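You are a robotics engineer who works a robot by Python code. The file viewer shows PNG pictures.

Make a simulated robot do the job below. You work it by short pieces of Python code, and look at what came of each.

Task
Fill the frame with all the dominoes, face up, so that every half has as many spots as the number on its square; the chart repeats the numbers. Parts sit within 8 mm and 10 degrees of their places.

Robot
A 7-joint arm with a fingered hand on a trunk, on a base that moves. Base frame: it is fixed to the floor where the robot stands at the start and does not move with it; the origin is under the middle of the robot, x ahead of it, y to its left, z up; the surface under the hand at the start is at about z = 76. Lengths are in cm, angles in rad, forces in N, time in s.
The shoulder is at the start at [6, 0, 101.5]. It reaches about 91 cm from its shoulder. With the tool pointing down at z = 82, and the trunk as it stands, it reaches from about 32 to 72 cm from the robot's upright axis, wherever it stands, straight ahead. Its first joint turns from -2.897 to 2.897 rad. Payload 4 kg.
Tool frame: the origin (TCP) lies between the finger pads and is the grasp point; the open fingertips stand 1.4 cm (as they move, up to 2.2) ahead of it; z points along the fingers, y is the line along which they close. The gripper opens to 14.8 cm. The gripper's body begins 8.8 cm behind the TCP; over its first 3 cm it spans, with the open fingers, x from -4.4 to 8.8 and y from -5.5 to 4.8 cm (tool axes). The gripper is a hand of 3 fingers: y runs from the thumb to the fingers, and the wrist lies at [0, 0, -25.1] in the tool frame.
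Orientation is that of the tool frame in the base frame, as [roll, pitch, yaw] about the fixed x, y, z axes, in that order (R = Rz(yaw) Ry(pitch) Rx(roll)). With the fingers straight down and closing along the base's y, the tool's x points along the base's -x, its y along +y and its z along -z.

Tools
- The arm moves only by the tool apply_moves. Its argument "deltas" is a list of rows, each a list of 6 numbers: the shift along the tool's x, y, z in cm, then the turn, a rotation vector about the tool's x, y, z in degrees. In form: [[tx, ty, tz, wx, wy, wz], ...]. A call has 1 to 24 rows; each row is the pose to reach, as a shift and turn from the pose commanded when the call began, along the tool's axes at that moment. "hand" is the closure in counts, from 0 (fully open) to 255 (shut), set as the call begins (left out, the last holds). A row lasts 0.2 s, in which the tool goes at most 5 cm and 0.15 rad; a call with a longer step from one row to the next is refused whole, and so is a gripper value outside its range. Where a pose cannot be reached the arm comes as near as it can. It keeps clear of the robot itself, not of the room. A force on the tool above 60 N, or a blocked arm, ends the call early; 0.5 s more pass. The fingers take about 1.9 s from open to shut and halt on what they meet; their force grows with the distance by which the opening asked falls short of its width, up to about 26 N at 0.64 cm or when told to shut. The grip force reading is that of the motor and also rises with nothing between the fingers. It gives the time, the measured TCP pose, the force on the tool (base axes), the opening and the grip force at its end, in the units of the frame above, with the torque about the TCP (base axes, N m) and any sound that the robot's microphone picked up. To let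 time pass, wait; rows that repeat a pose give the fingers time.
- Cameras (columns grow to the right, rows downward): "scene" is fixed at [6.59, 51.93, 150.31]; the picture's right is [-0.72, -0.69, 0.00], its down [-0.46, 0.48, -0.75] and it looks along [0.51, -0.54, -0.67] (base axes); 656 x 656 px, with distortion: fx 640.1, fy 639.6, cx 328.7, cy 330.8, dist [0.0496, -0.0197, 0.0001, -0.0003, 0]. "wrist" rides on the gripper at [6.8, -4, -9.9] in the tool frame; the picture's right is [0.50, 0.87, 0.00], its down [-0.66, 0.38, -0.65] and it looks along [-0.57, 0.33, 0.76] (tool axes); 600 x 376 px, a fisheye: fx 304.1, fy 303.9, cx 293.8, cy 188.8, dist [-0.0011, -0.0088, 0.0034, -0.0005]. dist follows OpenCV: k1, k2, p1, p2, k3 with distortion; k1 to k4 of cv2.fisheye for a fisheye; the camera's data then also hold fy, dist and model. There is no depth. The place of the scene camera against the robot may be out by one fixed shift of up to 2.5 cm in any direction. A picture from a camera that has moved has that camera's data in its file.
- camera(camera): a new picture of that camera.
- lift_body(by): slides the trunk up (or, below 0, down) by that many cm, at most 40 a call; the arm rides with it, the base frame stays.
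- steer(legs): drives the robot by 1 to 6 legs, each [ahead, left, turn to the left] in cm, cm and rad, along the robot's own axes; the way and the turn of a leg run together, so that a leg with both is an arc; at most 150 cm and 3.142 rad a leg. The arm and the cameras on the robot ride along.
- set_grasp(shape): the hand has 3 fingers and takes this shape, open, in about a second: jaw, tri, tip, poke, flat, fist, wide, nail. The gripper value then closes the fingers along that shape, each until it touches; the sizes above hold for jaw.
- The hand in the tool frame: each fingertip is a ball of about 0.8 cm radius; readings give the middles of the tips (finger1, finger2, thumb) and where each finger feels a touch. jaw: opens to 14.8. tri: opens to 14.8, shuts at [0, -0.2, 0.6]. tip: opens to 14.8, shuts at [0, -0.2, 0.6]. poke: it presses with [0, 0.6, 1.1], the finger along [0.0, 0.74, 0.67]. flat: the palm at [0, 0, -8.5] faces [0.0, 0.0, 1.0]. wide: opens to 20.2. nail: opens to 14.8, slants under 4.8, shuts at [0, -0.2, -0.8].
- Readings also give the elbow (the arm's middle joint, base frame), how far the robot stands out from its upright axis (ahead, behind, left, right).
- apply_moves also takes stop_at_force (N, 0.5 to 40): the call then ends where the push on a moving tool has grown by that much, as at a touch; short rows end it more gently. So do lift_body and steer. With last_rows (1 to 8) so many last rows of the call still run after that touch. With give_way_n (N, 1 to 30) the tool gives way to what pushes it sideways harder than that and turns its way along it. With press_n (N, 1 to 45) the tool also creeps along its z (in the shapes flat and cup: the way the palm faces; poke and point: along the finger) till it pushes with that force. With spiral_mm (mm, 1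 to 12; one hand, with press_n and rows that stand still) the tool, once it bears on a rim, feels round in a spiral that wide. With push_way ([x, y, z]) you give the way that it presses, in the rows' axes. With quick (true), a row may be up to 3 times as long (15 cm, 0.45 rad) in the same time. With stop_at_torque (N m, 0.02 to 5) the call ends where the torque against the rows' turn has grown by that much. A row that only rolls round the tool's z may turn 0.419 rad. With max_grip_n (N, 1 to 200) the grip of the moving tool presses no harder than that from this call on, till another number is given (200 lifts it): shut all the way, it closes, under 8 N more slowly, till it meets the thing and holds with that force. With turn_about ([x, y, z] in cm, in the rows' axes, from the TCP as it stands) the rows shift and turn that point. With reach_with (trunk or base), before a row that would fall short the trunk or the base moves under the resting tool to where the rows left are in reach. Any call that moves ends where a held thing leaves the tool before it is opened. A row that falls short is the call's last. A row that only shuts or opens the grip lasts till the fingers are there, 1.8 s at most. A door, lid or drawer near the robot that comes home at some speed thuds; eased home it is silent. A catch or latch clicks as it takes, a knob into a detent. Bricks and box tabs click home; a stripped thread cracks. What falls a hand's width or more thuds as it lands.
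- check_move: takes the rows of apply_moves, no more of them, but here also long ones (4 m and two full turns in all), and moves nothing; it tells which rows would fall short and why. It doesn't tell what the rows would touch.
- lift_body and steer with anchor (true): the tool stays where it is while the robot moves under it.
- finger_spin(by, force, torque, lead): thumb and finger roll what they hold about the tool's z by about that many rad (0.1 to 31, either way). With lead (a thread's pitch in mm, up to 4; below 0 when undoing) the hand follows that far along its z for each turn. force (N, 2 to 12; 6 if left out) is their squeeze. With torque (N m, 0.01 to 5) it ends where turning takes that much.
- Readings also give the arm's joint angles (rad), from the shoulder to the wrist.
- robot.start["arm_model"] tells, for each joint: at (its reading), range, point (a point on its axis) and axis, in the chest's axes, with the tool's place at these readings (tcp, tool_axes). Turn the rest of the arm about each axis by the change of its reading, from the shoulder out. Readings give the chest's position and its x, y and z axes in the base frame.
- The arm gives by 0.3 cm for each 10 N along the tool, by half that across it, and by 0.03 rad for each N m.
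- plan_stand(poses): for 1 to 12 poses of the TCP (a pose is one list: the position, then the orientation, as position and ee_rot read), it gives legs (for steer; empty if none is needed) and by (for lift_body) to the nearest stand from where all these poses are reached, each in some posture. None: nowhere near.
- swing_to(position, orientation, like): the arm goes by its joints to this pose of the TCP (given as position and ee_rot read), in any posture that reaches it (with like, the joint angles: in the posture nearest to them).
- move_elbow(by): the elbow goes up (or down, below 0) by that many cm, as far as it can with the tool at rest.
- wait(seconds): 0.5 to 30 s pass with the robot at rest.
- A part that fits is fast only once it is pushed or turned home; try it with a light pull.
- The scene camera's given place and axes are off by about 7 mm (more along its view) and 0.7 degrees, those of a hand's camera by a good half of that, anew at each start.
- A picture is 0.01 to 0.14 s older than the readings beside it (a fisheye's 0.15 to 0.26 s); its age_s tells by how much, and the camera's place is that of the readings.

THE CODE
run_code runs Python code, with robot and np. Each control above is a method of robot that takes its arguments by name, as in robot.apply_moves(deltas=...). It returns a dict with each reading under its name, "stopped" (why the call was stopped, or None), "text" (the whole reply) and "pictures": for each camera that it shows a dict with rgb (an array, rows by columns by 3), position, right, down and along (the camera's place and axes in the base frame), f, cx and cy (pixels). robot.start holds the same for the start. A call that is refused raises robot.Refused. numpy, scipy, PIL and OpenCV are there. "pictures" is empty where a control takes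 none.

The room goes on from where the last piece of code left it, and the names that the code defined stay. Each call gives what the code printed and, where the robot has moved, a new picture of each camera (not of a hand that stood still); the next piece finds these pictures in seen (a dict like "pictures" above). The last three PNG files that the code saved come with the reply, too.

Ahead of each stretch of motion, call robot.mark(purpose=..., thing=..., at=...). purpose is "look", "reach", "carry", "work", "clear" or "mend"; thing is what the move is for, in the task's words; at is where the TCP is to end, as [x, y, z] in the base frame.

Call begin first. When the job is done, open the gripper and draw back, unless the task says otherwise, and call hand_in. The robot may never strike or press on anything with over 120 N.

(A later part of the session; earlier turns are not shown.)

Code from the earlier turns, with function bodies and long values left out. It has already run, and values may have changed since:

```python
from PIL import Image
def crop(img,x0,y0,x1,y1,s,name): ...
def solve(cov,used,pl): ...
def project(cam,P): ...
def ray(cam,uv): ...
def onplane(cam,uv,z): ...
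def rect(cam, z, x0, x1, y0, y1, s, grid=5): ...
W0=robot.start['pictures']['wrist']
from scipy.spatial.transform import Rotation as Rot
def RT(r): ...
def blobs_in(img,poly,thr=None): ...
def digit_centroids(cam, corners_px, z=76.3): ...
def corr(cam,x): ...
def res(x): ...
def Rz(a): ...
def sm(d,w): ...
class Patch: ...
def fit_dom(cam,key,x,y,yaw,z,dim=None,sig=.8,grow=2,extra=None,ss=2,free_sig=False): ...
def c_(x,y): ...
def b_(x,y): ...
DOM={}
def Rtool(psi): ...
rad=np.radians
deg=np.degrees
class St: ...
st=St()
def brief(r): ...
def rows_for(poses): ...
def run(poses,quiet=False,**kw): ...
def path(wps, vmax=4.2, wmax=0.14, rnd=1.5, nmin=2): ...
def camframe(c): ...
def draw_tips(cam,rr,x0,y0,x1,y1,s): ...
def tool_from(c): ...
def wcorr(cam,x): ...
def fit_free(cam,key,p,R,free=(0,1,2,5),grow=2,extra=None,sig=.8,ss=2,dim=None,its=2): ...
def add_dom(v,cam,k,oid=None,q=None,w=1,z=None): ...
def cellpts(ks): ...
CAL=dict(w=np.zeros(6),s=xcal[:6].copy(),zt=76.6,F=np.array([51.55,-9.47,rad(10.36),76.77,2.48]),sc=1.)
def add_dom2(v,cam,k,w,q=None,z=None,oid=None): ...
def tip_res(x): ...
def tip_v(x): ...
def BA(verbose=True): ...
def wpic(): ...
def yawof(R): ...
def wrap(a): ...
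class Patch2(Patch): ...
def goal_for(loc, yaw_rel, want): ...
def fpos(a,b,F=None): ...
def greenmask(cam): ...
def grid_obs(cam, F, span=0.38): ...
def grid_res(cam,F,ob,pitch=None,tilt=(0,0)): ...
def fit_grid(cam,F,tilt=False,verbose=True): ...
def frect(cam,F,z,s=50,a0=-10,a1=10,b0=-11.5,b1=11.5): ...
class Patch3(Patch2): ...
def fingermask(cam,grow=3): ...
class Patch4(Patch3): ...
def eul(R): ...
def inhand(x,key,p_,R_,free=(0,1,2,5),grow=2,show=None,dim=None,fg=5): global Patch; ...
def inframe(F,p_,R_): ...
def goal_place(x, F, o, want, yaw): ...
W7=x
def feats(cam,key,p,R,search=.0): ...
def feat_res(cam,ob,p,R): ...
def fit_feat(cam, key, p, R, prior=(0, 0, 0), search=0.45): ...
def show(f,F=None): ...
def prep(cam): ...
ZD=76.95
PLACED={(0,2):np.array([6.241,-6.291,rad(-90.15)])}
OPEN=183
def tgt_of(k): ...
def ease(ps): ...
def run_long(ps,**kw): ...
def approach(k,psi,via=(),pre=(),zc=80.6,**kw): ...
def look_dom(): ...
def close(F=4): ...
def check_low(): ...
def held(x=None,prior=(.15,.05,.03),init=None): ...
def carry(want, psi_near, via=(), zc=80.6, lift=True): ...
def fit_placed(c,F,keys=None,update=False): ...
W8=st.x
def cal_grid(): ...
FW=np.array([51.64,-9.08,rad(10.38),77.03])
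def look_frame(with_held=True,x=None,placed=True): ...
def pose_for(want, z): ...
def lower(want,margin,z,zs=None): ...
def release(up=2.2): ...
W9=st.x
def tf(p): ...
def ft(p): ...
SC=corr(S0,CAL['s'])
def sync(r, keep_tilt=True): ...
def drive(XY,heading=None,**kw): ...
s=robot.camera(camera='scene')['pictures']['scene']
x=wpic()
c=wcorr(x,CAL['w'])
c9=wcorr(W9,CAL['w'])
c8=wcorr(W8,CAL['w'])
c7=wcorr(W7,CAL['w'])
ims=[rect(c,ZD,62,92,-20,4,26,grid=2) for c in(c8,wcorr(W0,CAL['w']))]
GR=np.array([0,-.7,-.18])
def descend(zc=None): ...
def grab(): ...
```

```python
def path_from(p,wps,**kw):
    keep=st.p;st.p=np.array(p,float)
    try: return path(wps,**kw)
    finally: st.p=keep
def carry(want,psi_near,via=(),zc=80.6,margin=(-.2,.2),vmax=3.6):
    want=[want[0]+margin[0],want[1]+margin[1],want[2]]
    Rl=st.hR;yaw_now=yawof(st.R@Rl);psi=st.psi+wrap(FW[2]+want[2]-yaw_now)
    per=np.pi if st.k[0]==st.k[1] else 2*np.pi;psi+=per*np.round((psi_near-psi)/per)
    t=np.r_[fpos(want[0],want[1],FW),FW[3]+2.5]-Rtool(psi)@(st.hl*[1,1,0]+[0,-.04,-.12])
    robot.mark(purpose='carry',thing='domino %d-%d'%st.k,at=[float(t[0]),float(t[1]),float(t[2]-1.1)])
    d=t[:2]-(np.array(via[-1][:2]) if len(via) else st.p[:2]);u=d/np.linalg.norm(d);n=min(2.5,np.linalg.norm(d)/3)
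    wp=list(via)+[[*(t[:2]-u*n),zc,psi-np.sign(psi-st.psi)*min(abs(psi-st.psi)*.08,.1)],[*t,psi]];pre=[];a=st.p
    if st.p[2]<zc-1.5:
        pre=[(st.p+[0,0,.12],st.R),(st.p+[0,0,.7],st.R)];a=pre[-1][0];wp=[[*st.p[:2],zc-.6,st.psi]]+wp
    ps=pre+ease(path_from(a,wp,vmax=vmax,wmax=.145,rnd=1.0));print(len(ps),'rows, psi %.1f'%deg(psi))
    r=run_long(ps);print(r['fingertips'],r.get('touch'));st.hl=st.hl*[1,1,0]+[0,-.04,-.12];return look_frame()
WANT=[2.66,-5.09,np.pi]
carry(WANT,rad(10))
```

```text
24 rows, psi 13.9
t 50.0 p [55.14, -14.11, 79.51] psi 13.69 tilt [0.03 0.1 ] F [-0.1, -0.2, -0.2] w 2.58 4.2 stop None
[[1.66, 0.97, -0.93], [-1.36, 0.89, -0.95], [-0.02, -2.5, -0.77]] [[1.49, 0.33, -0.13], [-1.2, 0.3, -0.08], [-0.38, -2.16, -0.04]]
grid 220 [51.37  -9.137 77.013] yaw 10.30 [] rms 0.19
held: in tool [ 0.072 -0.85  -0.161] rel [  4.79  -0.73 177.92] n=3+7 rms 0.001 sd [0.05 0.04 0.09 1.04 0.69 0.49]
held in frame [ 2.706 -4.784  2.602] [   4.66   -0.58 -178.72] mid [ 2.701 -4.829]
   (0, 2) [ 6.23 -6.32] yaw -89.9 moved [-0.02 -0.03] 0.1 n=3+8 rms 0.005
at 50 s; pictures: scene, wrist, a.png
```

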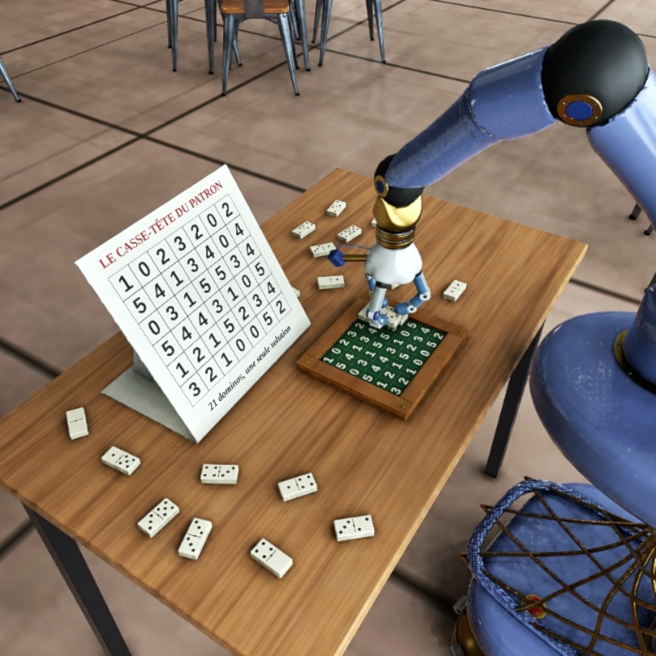

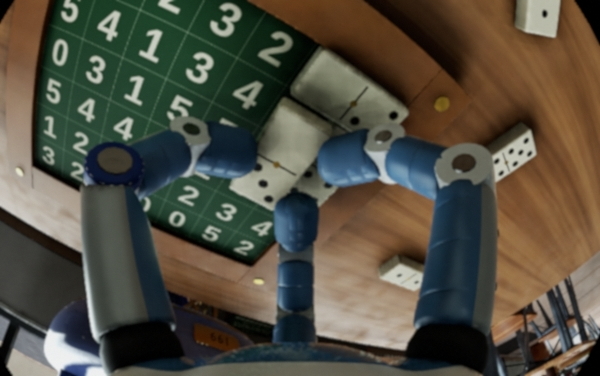

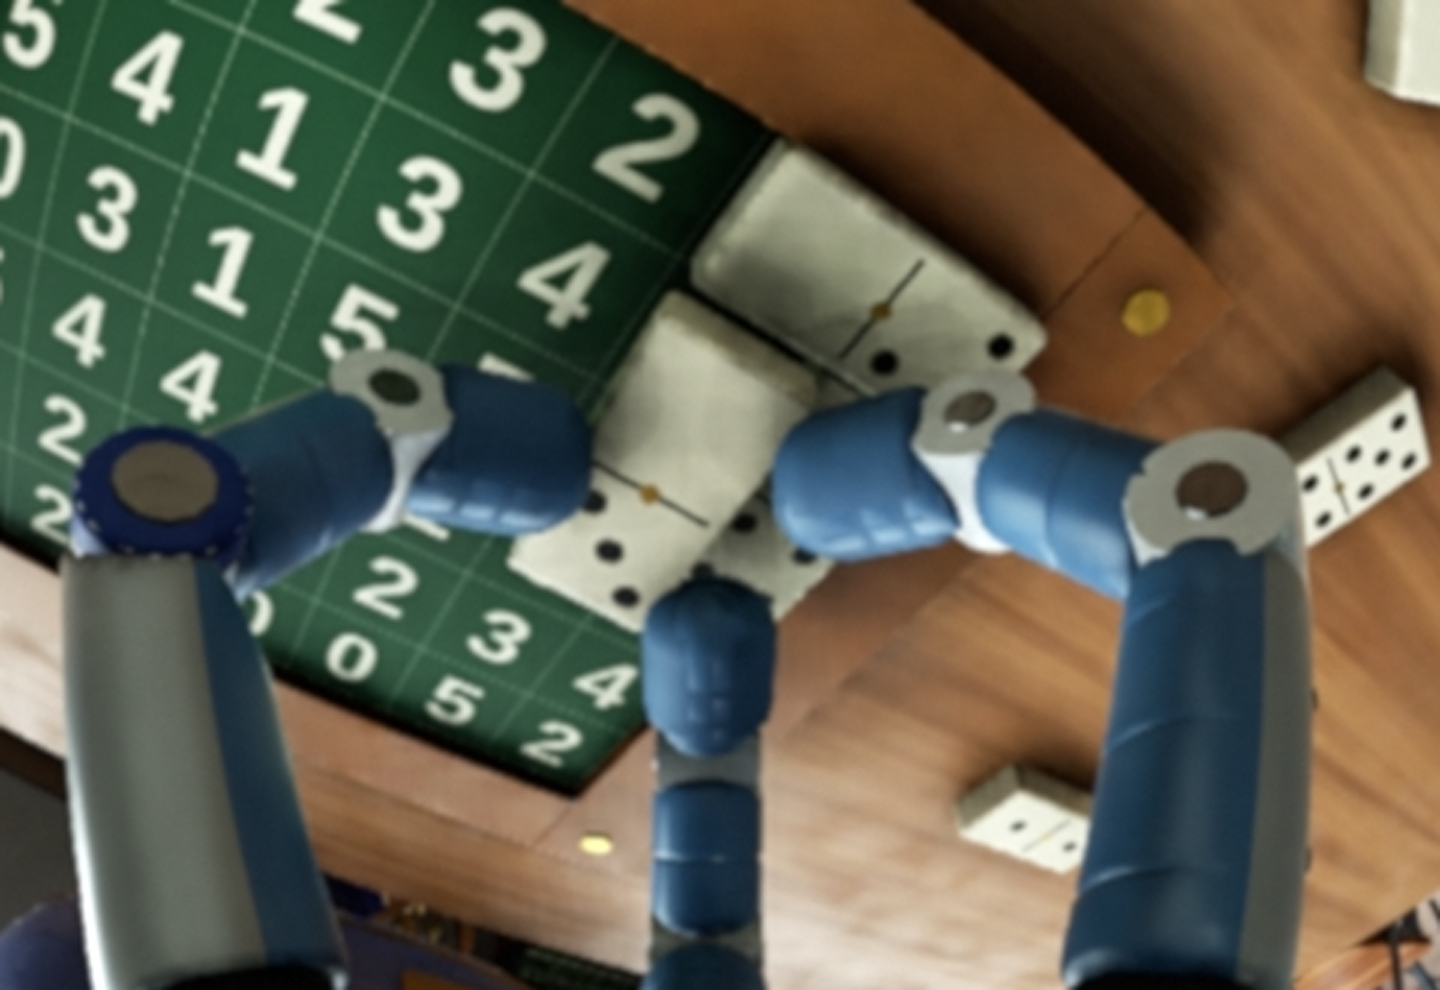

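```python
W10=st.x
def look_frame(with_held=True,x=None,placed=True):
    x=x or wpic();c=wcorr(x,CAL['w']);st.x=x;st.c=c
    st.F,ob=fit_grid(c,FW)
    if with_held:
        base=np.pi*round(yawof(Rtool(0)@st.hR)/np.pi);yw=yawof(Rtool(0)@st.hR)
        R0_=Rtool(0)@Rz(yw)@Rot.from_euler('x',rad(4)*(1 if abs(wrap(base))>1 else -1)).as_matrix()
        f=held(x,prior=(.06,.03,.015),init=(np.r_[st.hl[:2],-.12],R0_));pf,Rf=inframe(st.F,f['p'],f['R']);st.pf,st.Rf=pf,Rf;print('held in frame',pf.round(3),eul(Rf),'mid',(pf-Rf[:,2]*.55)[:2].round(3))
    if placed: st.seenp=fit_placed(c,st.F)
    crop(x['rgb'],60,0,540,330,3,'a.png')
look_frame(x=W10,placed=False)
lower(WANT,[-.2,.2],1.42,1.48)
```

```text
grid 220 [51.37  -9.137 77.013] yaw 10.30 [] rms 0.19
held: in tool [ 0.061 -0.847 -0.146] rel [  5.12  -0.71 178.  ] n=3+7 rms 0.001 sd [0.03 0.03 0.06 0.92 0.52 0.47]
held in frame [ 2.695 -4.788  2.587] [   4.99   -0.55 -178.64] mid [ 2.691 -4.836]
step [-0.24 -0.1  -1.11] [ 0.23 -0.16 -0.06] -1.4
t 51.4 p [55.01, -14.46, 78.15] psi 12.78 tilt [0.08 0.17] F [0.1, 1.5, 0.4] w 2.58 4.1 stop None
[[1.66, 0.97, -0.93], [-1.36, 0.89, -0.95], [-0.06, -2.56, -0.72]] [[1.51, 0.29, -0.07], [-1.23, 0.26, -0.14], [-0.47, -2.11, 0.01]] None
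grid 214 [51.395 -9.094 76.994] yaw 10.44 [] rms 0.19
held: in tool [ 0.066 -0.891 -0.15 ] rel [  5.63  -1.11 177.3 ] n=3+7 rms 0.002 sd [0.04 0.03 0.06 0.98 0.57 0.48]
held in frame [ 2.638 -4.963  1.466] [  5.51  -1.   179.66] mid [ 2.628 -5.015]
at 51 s; pictures: scene, wrist, a.png
```

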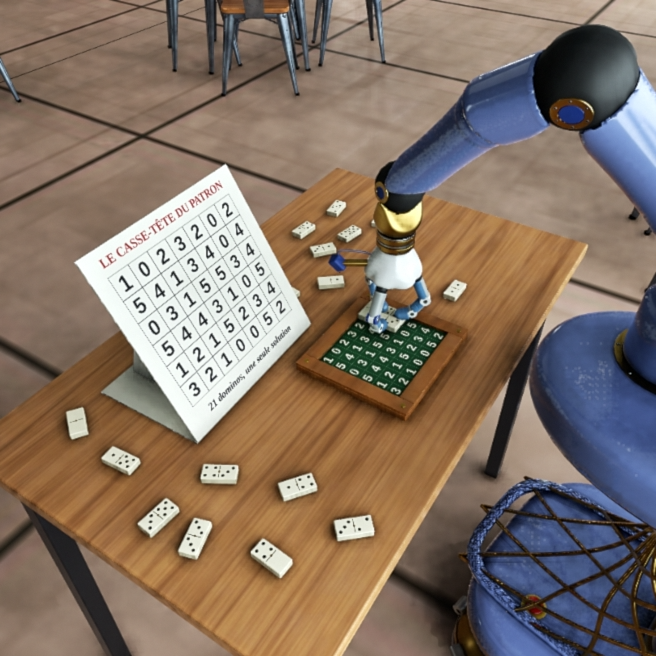

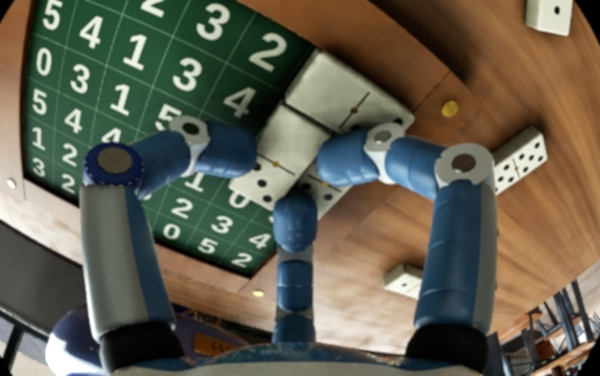

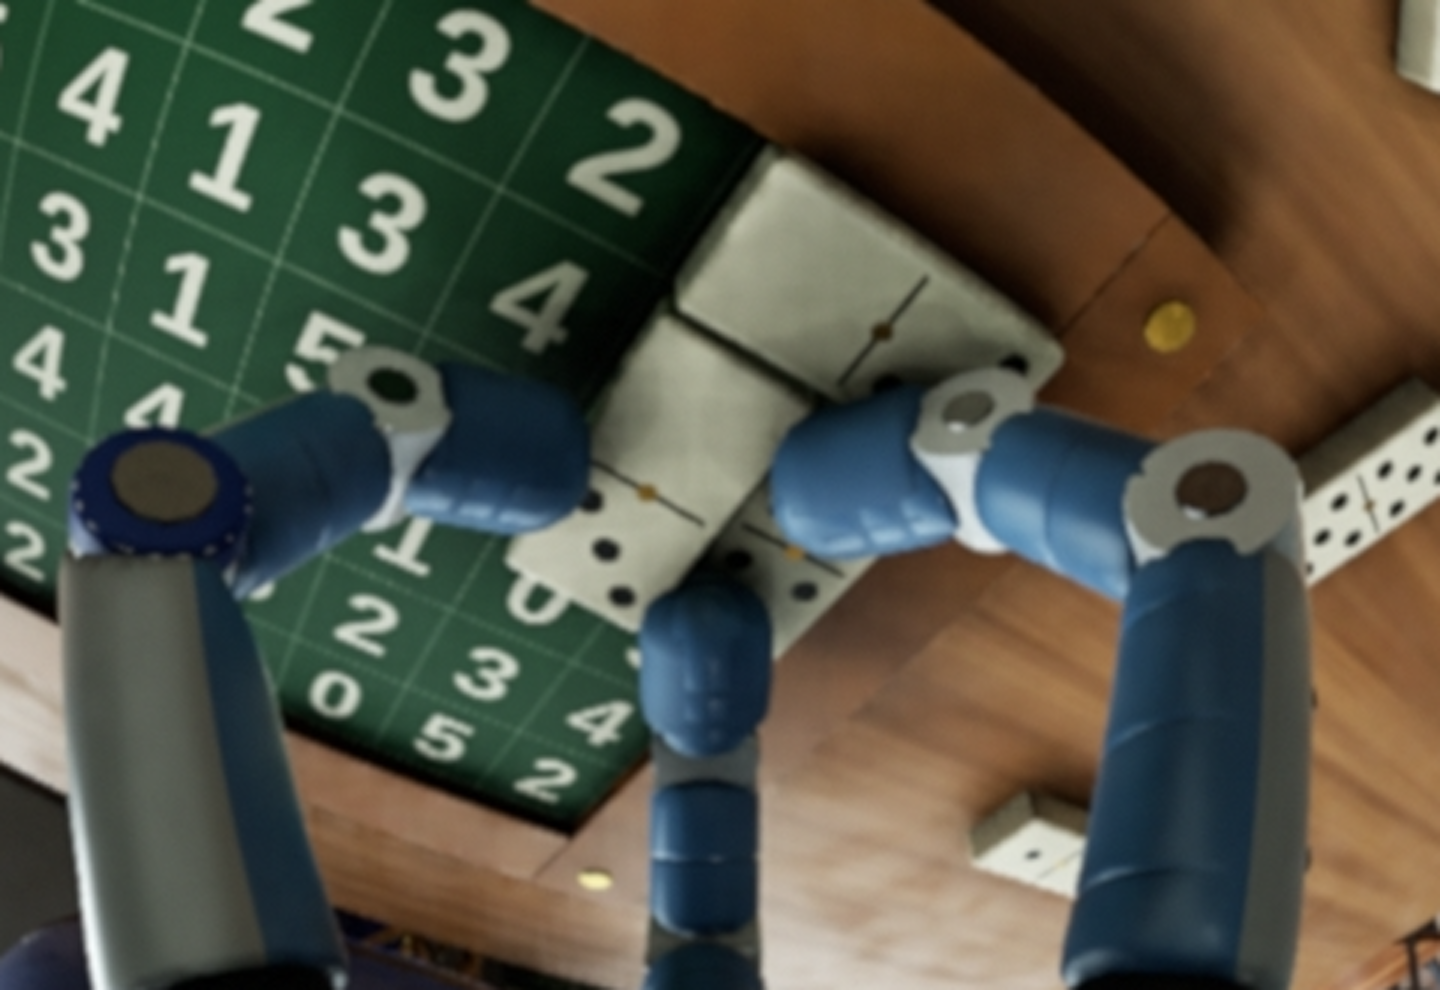

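```python
W11=st.x;crop(W11['rgb'],20,260,300,376,5,'a.png');crop(W10['rgb'],20,260,300,376,5,'b.png')
c=wcorr(W11,CAL['w'])
for px in[(175,313),(195,319),(215,322),(235,330),(70,308),(47,345)]:
    d=ray(c,px)[0];out=[]
    for X in(27,22,15,9,3):
        t=(X-tf(c['position'])[0])/tf(d)[0];P=c['position']+t*d;out.append(np.r_[tf(P),P[2]].round(1).tolist())
    print(px,out)
```

```text
(175, 313) [[27.0, -24.6, 75.5], [22.0, -25.4, 73.4], [15.0, -26.5, 70.4], [9.0, -27.4, 67.9], [3.0, -28.3, 65.4]]
(195, 319) [[27.0, -26.9, 75.4], [22.0, -28.1, 73.3], [15.0, -29.7, 70.3], [9.0, -31.0, 67.8], [3.0, -32.4, 65.3]]
(215, 322) [[27.0, -29.3, 75.0], [22.0, -30.8, 72.9], [15.0, -32.9, 69.8], [9.0, -34.7, 67.2], [3.0, -36.5, 64.6]]
(235, 330) [[27.0, -31.7, 75.3], [22.0, -33.7, 73.2], [15.0, -36.3, 70.2], [9.0, -38.6, 67.7], [3.0, -40.9, 65.1]]
(70, 308) [[27.0, -14.0, 79.4], [22.0, -13.0, 78.0], [15.0, -11.7, 75.9], [9.0, -10.6, 74.1], [3.0, -9.5, 72.4]]
(47, 345) [[27.0, -13.0, 84.1], [22.0, -12.0, 83.3], [15.0, -10.4, 82.3], [9.0, -9.1, 81.4], [3.0, -7.8, 80.5]]
at 51 s; pictures: a.png, b.png
```

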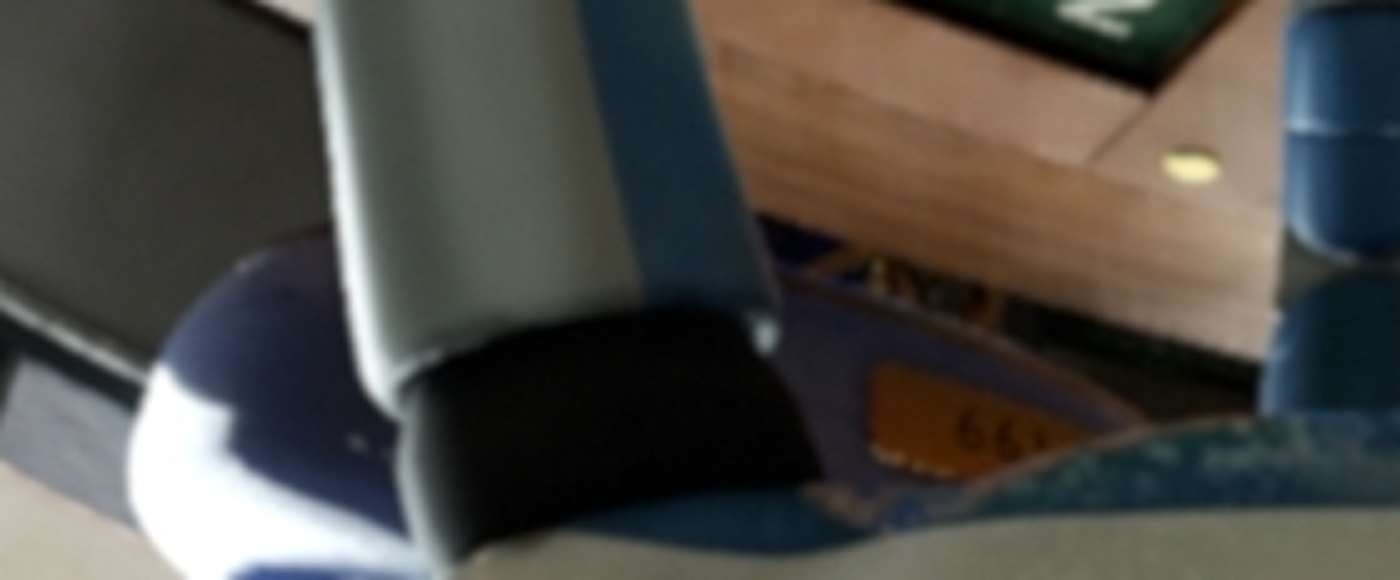

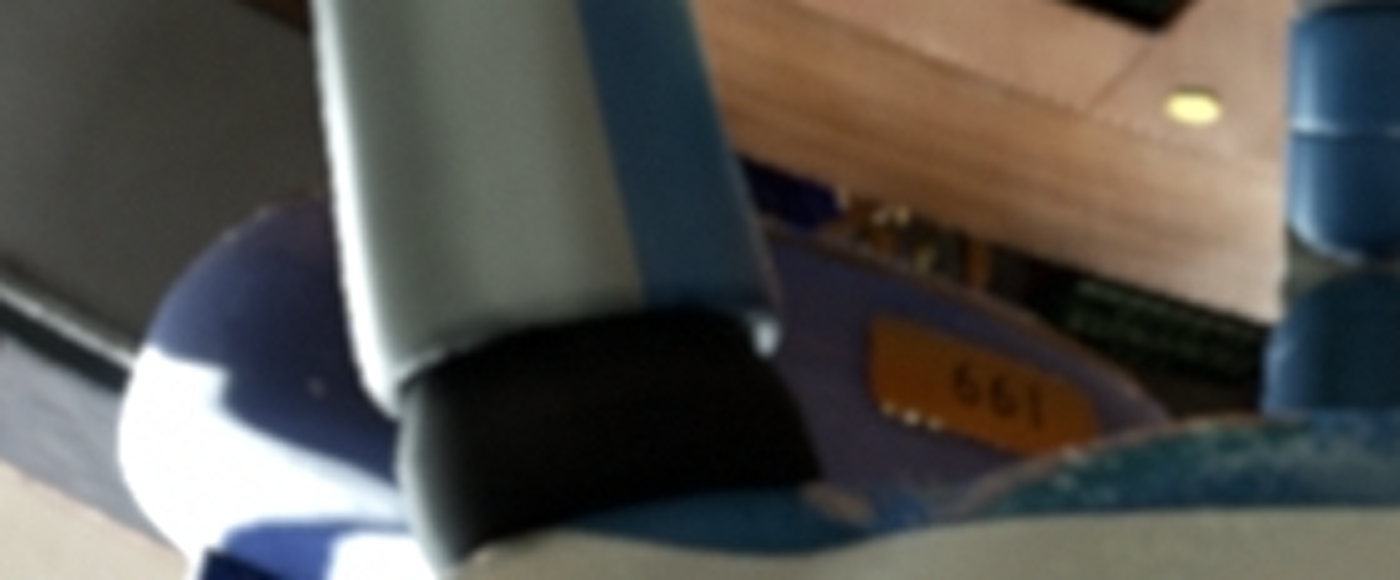

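```python
PLACED[(0,3)]=np.array([2.64,-5.07,np.pi])
robot.mark(purpose='clear',thing='domino 0-3',at=[float(st.p[0]),float(st.p[1]),float(st.p[2]+10)])
r=run([(st.p.copy(),st.R)],hand=OPEN)
keep=st.p.copy();r=robot.lift_body(by=10);brief(r);st.p=keep+[0,0,10];st.last=r;print(r['trunk travel left (down, up)'],r['chest position'])
look_frame(False)
```

```text
t 52.5 p [55.11, -14.43, 78.24] psi 12.78 tilt [0.1  0.06] F [0.1, -0.2, -0.2] w 4.53 0.2 stop None
t 54.3 p [55.12, -14.47, 88.19] psi 12.78 tilt [0.1  0.06] F [-0.8, 0.3, 0.3] w 4.05 0.0 stop None
[-55.1, 3.9] [8.93, -28.71, 111.34]
grid 242 [51.471 -9.166 77.164] yaw 10.38 [] rms 0.21
   (0, 2) [ 6.24 -6.31] yaw -90.2 moved [-0.   -0.03] -0.2 n=3+8 rms 0.004
   (4, 4) [ 2.63 -7.5 ] yaw 179.9 moved [-0.03 -0.02] -0.1 n=9+8 rms 0.004
   (0, 3) [ 2.54 -5.09] yaw 180.0 moved [-0.1  -0.02] -0.0 n=4+8 rms 0.002
at 54 s; pictures: scene, wrist, a.png
```

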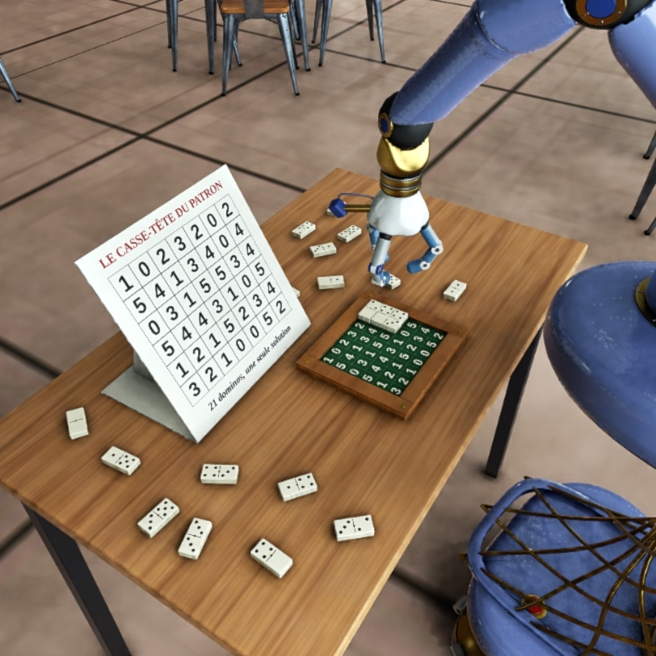

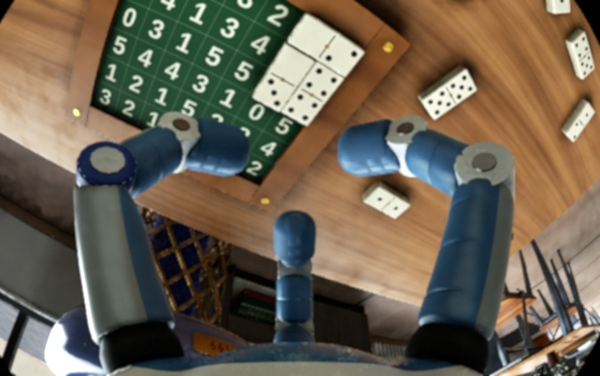

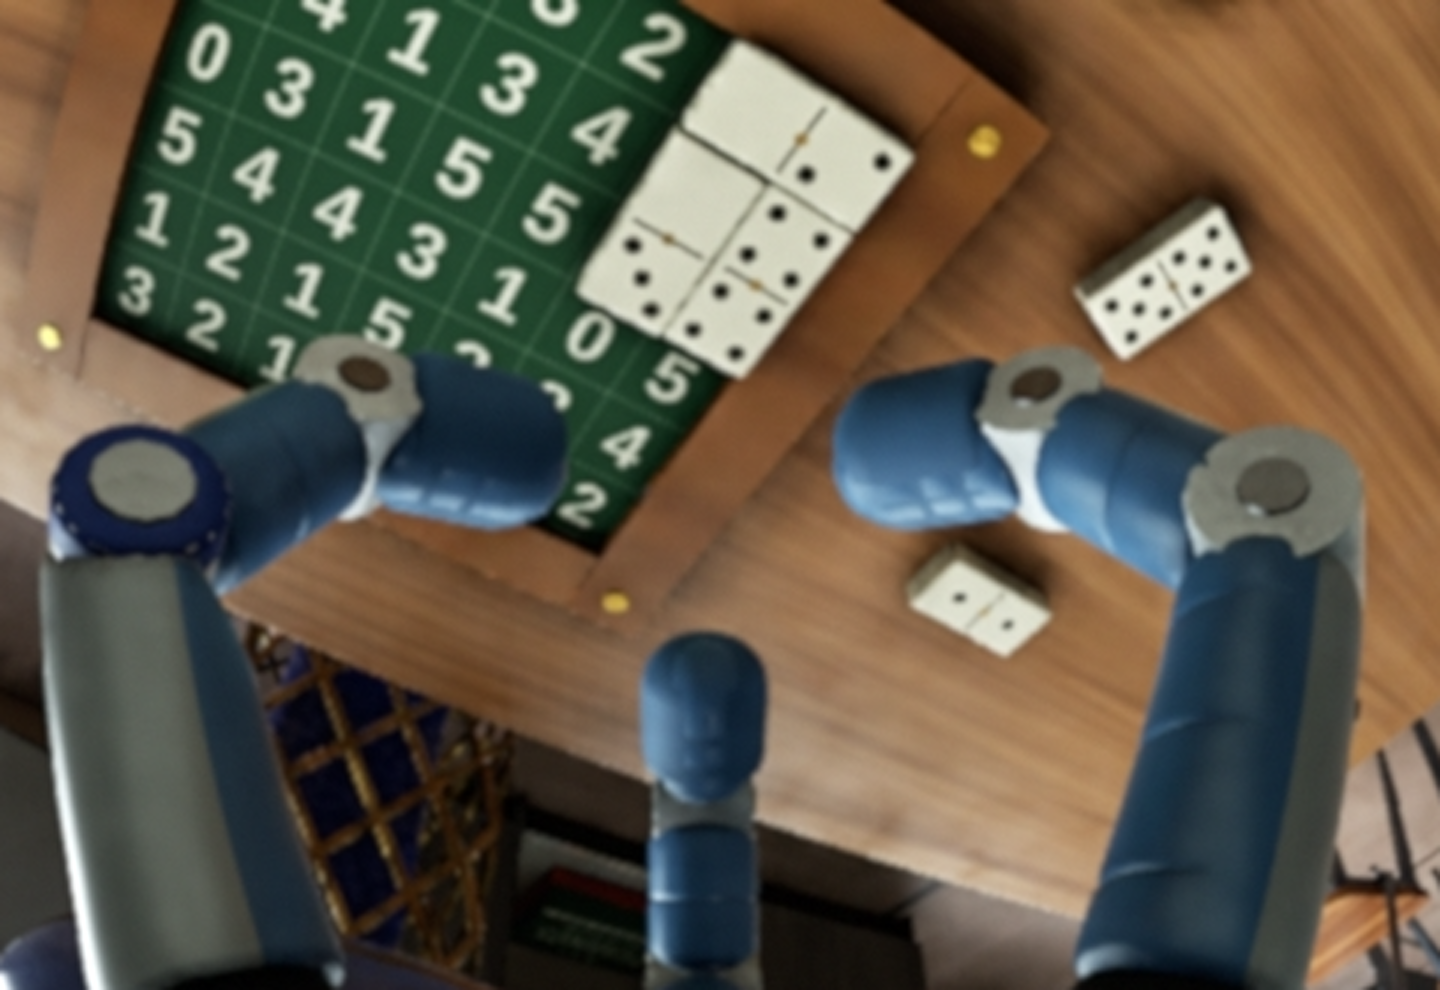

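```python
PLACED[(0,3)]=np.array([2.56,-5.08,np.pi]);FW[:2]=[51.47,-9.13]
k=(2,4);psi=DOM[k][2]+np.pi;t=np.r_[DOM[k][:2]+[.15,0],ZD]-Rtool(psi)@GR
robot.mark(purpose='reach',thing='domino 2-4',at=[float(v) for v in t])
shift=ft([14.1,-22.4])-np.array(r['chest position'][:2]);via=t[:2]-shift;print(shift,via,deg(psi))
ps=path([[*via,80.8,psi]]);print(robot.check_move(deltas=[[float(v) for v in x] for x in rows_for(ps)])['text'])
r=run(ps)
r=robot.steer(legs=[[float(shift[0]),float(shift[1]),0.]]);print(r['text']);sync(r)
```

```text
[8.98198659 9.223319  ] [ 78.38558257 -34.49187706] 95.10350960249964
every row is in reach
fingertips at the last pose, as now bent (base frame): [[79.6, -31.9, 81.6], [80.0, -36.9, 81.6], [75.4, -34.8, 81.6]]
t 57.3 p [78.39, -34.52, 80.69] psi 95.11 tilt [-0.27  0.03] F [-0.3, 0.7, -0.1] w 4.06 0.0 stop None
time_s: 59.0
position: [87.26, -25.37, 80.62]
ee_rot: [-3.136, -0.002, 1.657]
contact_force: [0.0, 0.2, -0.1]
torque: [-0.01, -0.03, 0.0]
grip_width: 4.06
grasp_force: 0.0
shape: nail
fingertips: [[2.54, 1.54, -0.81], [-2.5, 1.6, -0.9], [-0.04, -2.87, -0.82]]
joint angles: [-0.031, 1.309, -0.358, 0.763, 0.386, 1.122, -0.321]
elbow: [57.39, -19.72, 116.75]
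trunk travel left (down, up): [-54.9, 4.1]
robot x, y, heading: [18.07, -19.57, -0.008]
stands out: [74.6, 34.7, 32.4, 30.3]
chest position: [17.96, -19.63, 111.48]
chest axes: [[1.0, 0.0039, 0.0], [-0.0039, 1.0, 0.0001], [0.0, -0.0001, 1.0]]
at 59 s; pictures: scene, wrist
```

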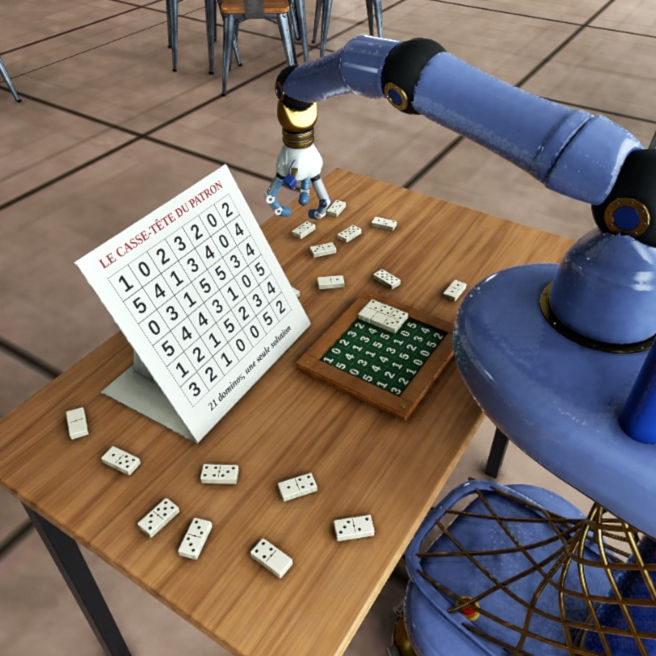

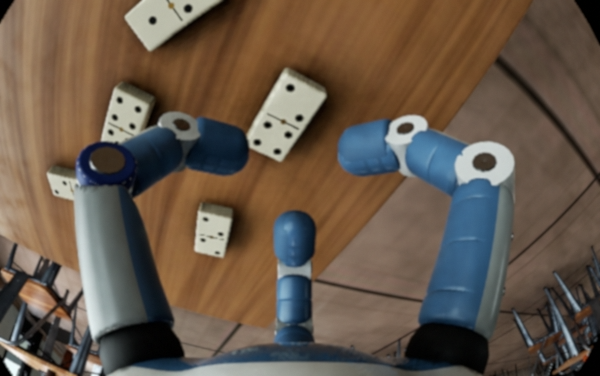

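```python
def descend(zc=None):
    d=wrap(2*st.rel)/2;tg,psi=goal_for(st.loc,d,GR+[0,0,-.03])
    if zc is not None: tg[2]=zc
    Rg=Rtool(psi);a=st.p.copy();print('step',(tg-a).round(2),'%.1f'%deg(d));h=a[2]-tg[2]
    mid=[(np.r_[tg[:2],tg[2]+h*.42],Rg)] if h>2.2 else []
    r=run([(np.r_[a[:2]*.3+tg[:2]*.7,a[2]-.23*h],Rtool(st.psi+.7*d))]+mid+[(tg+[0,0,.45],Rg),(tg+[0,0,.05],Rg),(tg,Rg)],quiet=True)
st.k=(2,4);f=look_dom()
if np.abs(st.loc[:2]-GR[:2]).max()<.8: grab()
```

```text
feat [ 86.725 -25.471  77.078] [ -0.     0.   -85.01] n=7+8 rms 0.002 sd [0.01 0.02 0.03 0.   0.   0.13]
edge [ 86.717 -25.457  77.109] [ -0.     0.   -84.97] 5.3
in tool [ 0.116 -0.687  3.677] rel yaw -179.9 cam tool-cmd [ 0.09 -0.08  0.07] z cmd of top 77.02
step [ 0.    0.12 -3.89] 0.1
low: in tool [ 0.026 -0.605 -0.109] edge [ 0.05  -0.618 -0.145] rel -179.9 cmd z 76.81
t 61.3 p [87.23, -25.35, 76.72] psi 94.94 tilt [-0.33  0.09] F [-0.4, -0.6, 0.6] w 2.94 3.8 stop None
[[2.01, 1.13, -0.76], [-1.52, 0.95, -0.84], [0.02, -2.6, -0.78]] [None, [-1.23, 0.32, 0.02], [0.02, -2.12, -0.23]]
closed [-0.017 -0.707 -0.107] [  0.22  -0.2  178.33]
at 61 s; pictures: scene, wrist, a.png
```

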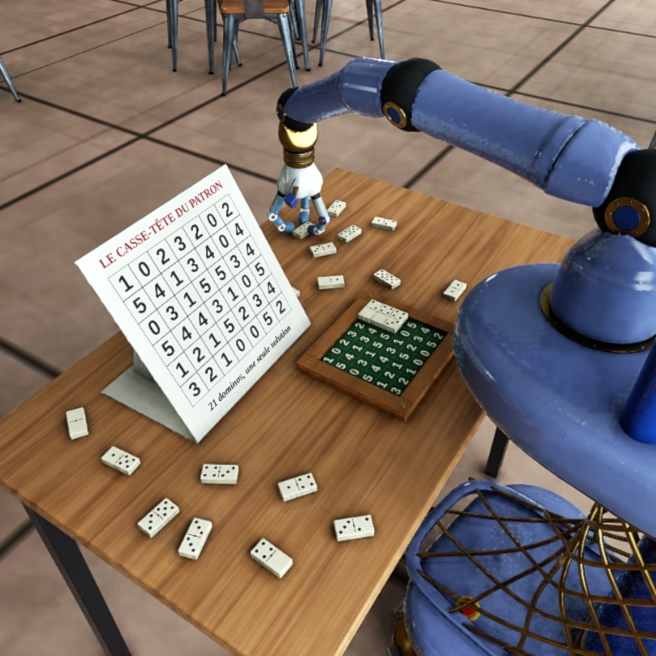

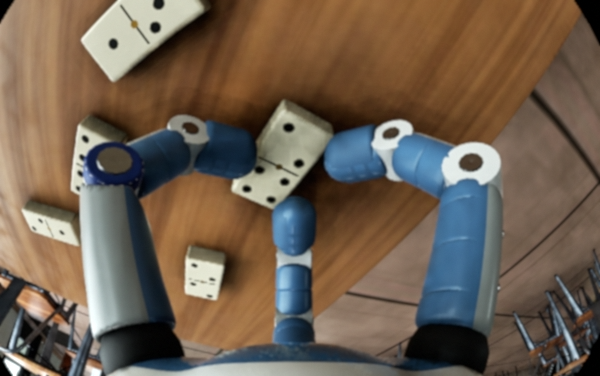

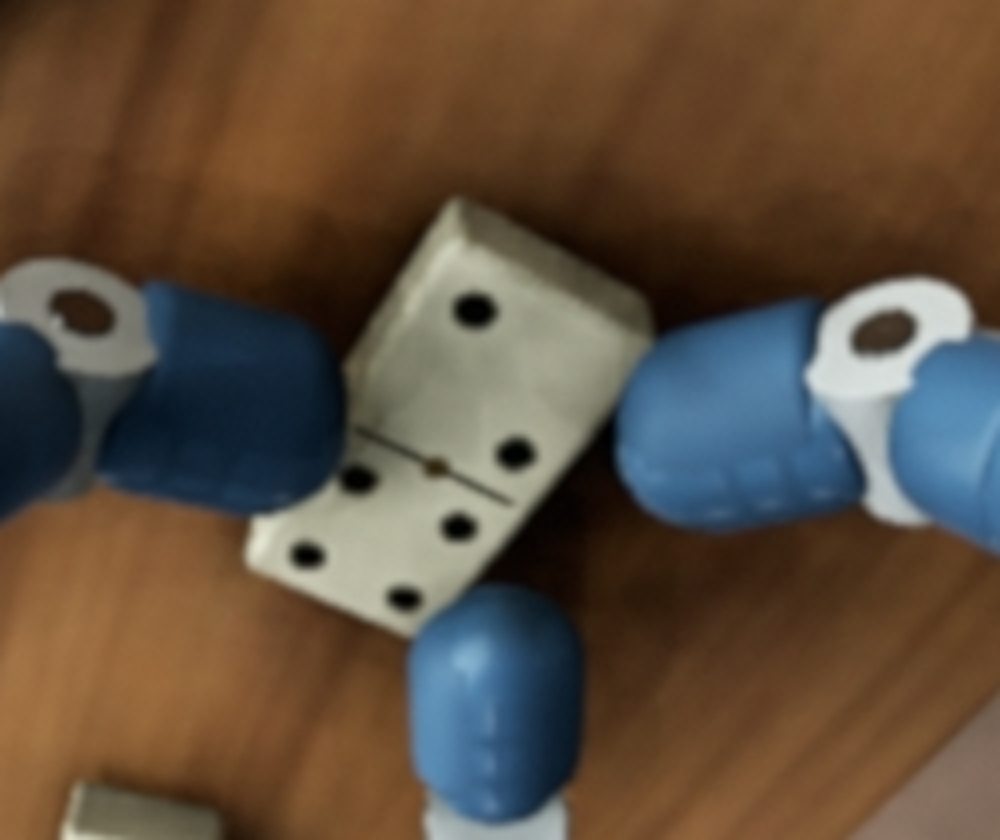

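```python
WANT=[7.44-2.39,-8.68+4.78+1.195,np.pi]
robot.mark(purpose='carry',thing='domino 2-4',at=[*[float(v) for v in fpos(WANT[0],WANT[1],FW)],78.4])
r=run([(st.p+[0,0,z],st.R) for z in(0,.05,.35,.8,1.0)]);print(r['fingertips'],r.get('touch'))
f=held(init=(st.hl,st.hR))
if all(t is not None for t in r.get('touch',[None])) and st.hl[2]<0: carry(WANT,rad(10),via=[[76,-22,80.6,rad(70)]])
```

```text
t 62.8 p [87.29, -25.28, 77.83] psi 94.94 tilt [-0.21  0.1 ] F [-0.2, 0.3, 0.1] w 2.66 3.8 stop None
[[1.69, 1.05, -0.91], [-1.41, 1.1, -0.95], [0.0, -2.51, -0.8]] [[1.52, 0.32, -0.1], [-1.12, 0.3, -0.04], [-0.33, -1.98, -0.07]]
held: in tool [-0.001 -0.785 -0.083] rel [  4.44  -0.29 178.53] n=5+7 rms 0.002 sd [0.02 0.04 0.06 0.55 0.56 0.2 ]
16 rows, psi 11.9
t 66.2 p [56.83, -11.51, 79.38] psi 11.97 tilt [-0.27  0.45] F [-0.4, -0.3, -0.4] w 2.66 3.8 stop None
[[1.85, 0.93, -0.94], [-1.41, 1.1, -0.95], [0.0, -2.51, -0.8]] [[1.6, 0.39, -0.07], [-1.16, 0.44, -0.14], [-0.55, -2.05, -0.05]]
grid 158 [51.294 -8.98  76.899] yaw 10.37 [] rms 0.23
held: in tool [ 0.055 -0.801 -0.09 ] rel [  4.32  -0.66 179.52] n=6+7 rms 0.003 sd [0.03 0.02 0.04 0.47 0.39 0.16]
held in frame [ 4.996 -2.549  2.695] [   4.01   -0.85 -178.98] mid [ 4.989 -2.588]
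   (4, 4) [ 2.62 -7.53] yaw 179.8 moved [-0.04 -0.05] -0.2 n=5+8 rms 0.007
at 66 s; pictures: scene, wrist, a.png
```

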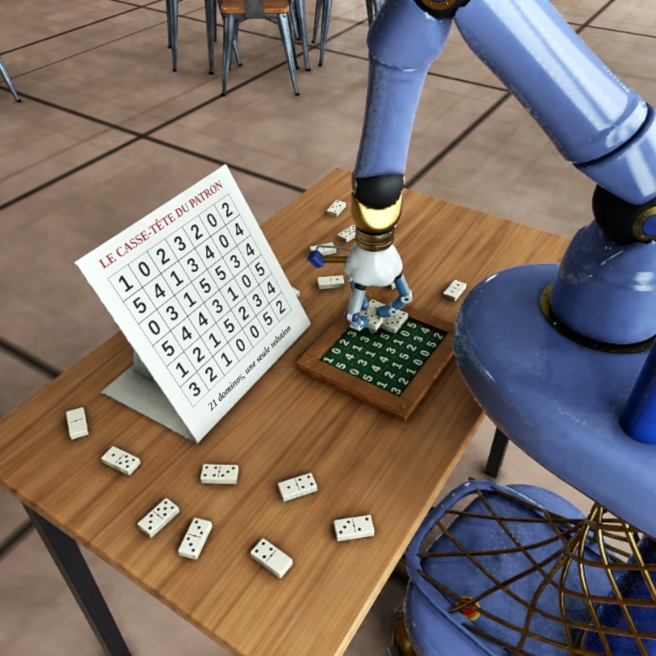

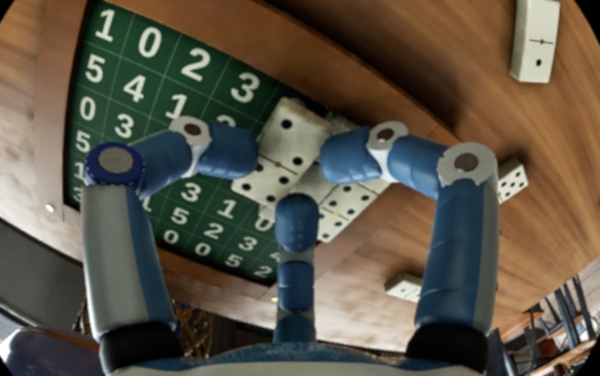

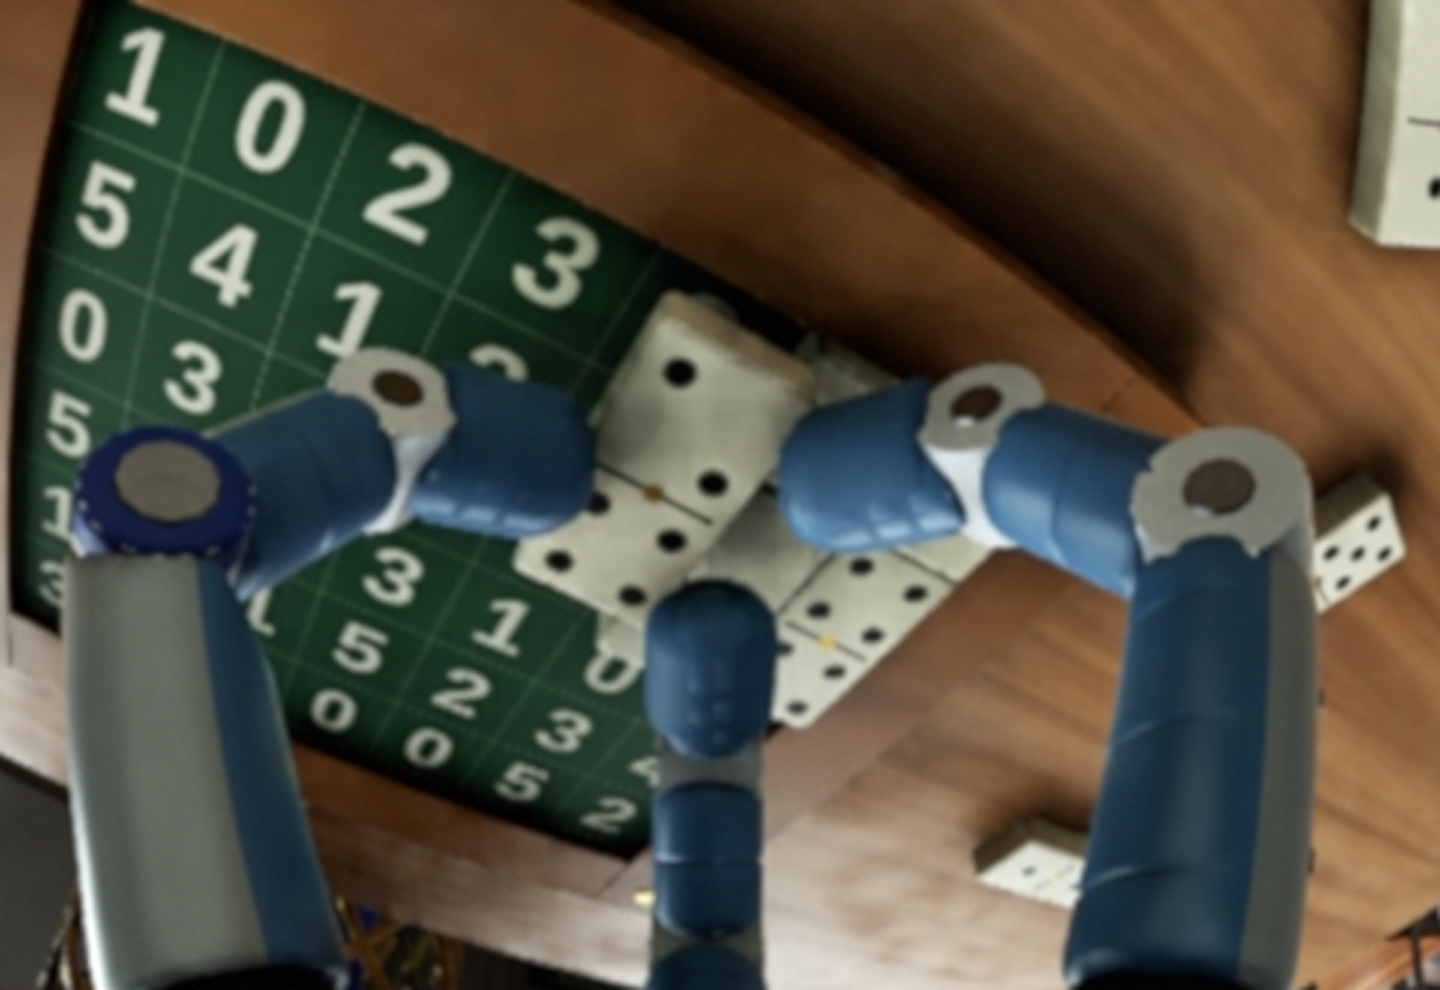

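```python
FW[:2]=(FW[:2]+2*st.F[:2])/3
WANT=[5.07,-2.69,np.pi]
lower(WANT,[-.22,.2],1.38,1.44)
```

```text
step [-0.17  0.07 -1.25] [ 0.25 -0.16 -0.06] -1.0
t 67.8 p [56.86, -11.57, 78.21] psi 10.94 tilt [-0.36  0.37] F [-0.3, 0.5, 0.7] w 2.67 3.9 stop None
[[1.85, 0.93, -0.94], [-1.41, 1.1, -0.95], [0.0, -2.51, -0.8]] [[1.73, 0.6, -0.1], [-1.27, 0.43, -0.04], [-0.42, -1.96, -0.01]] None
grid 151 [51.44  -9.178 77.101] yaw 10.19 [] rms 0.25
held: in tool [ 0.047 -0.813 -0.085] rel [  4.44  -0.56 179.48] n=6+7 rms 0.003 sd [0.03 0.02 0.04 0.46 0.39 0.16]
held in frame [ 5.045 -2.601  1.334] [   4.12   -0.8  -179.8 ] mid [ 5.038 -2.641]
at 68 s; pictures: scene, wrist, a.png
```

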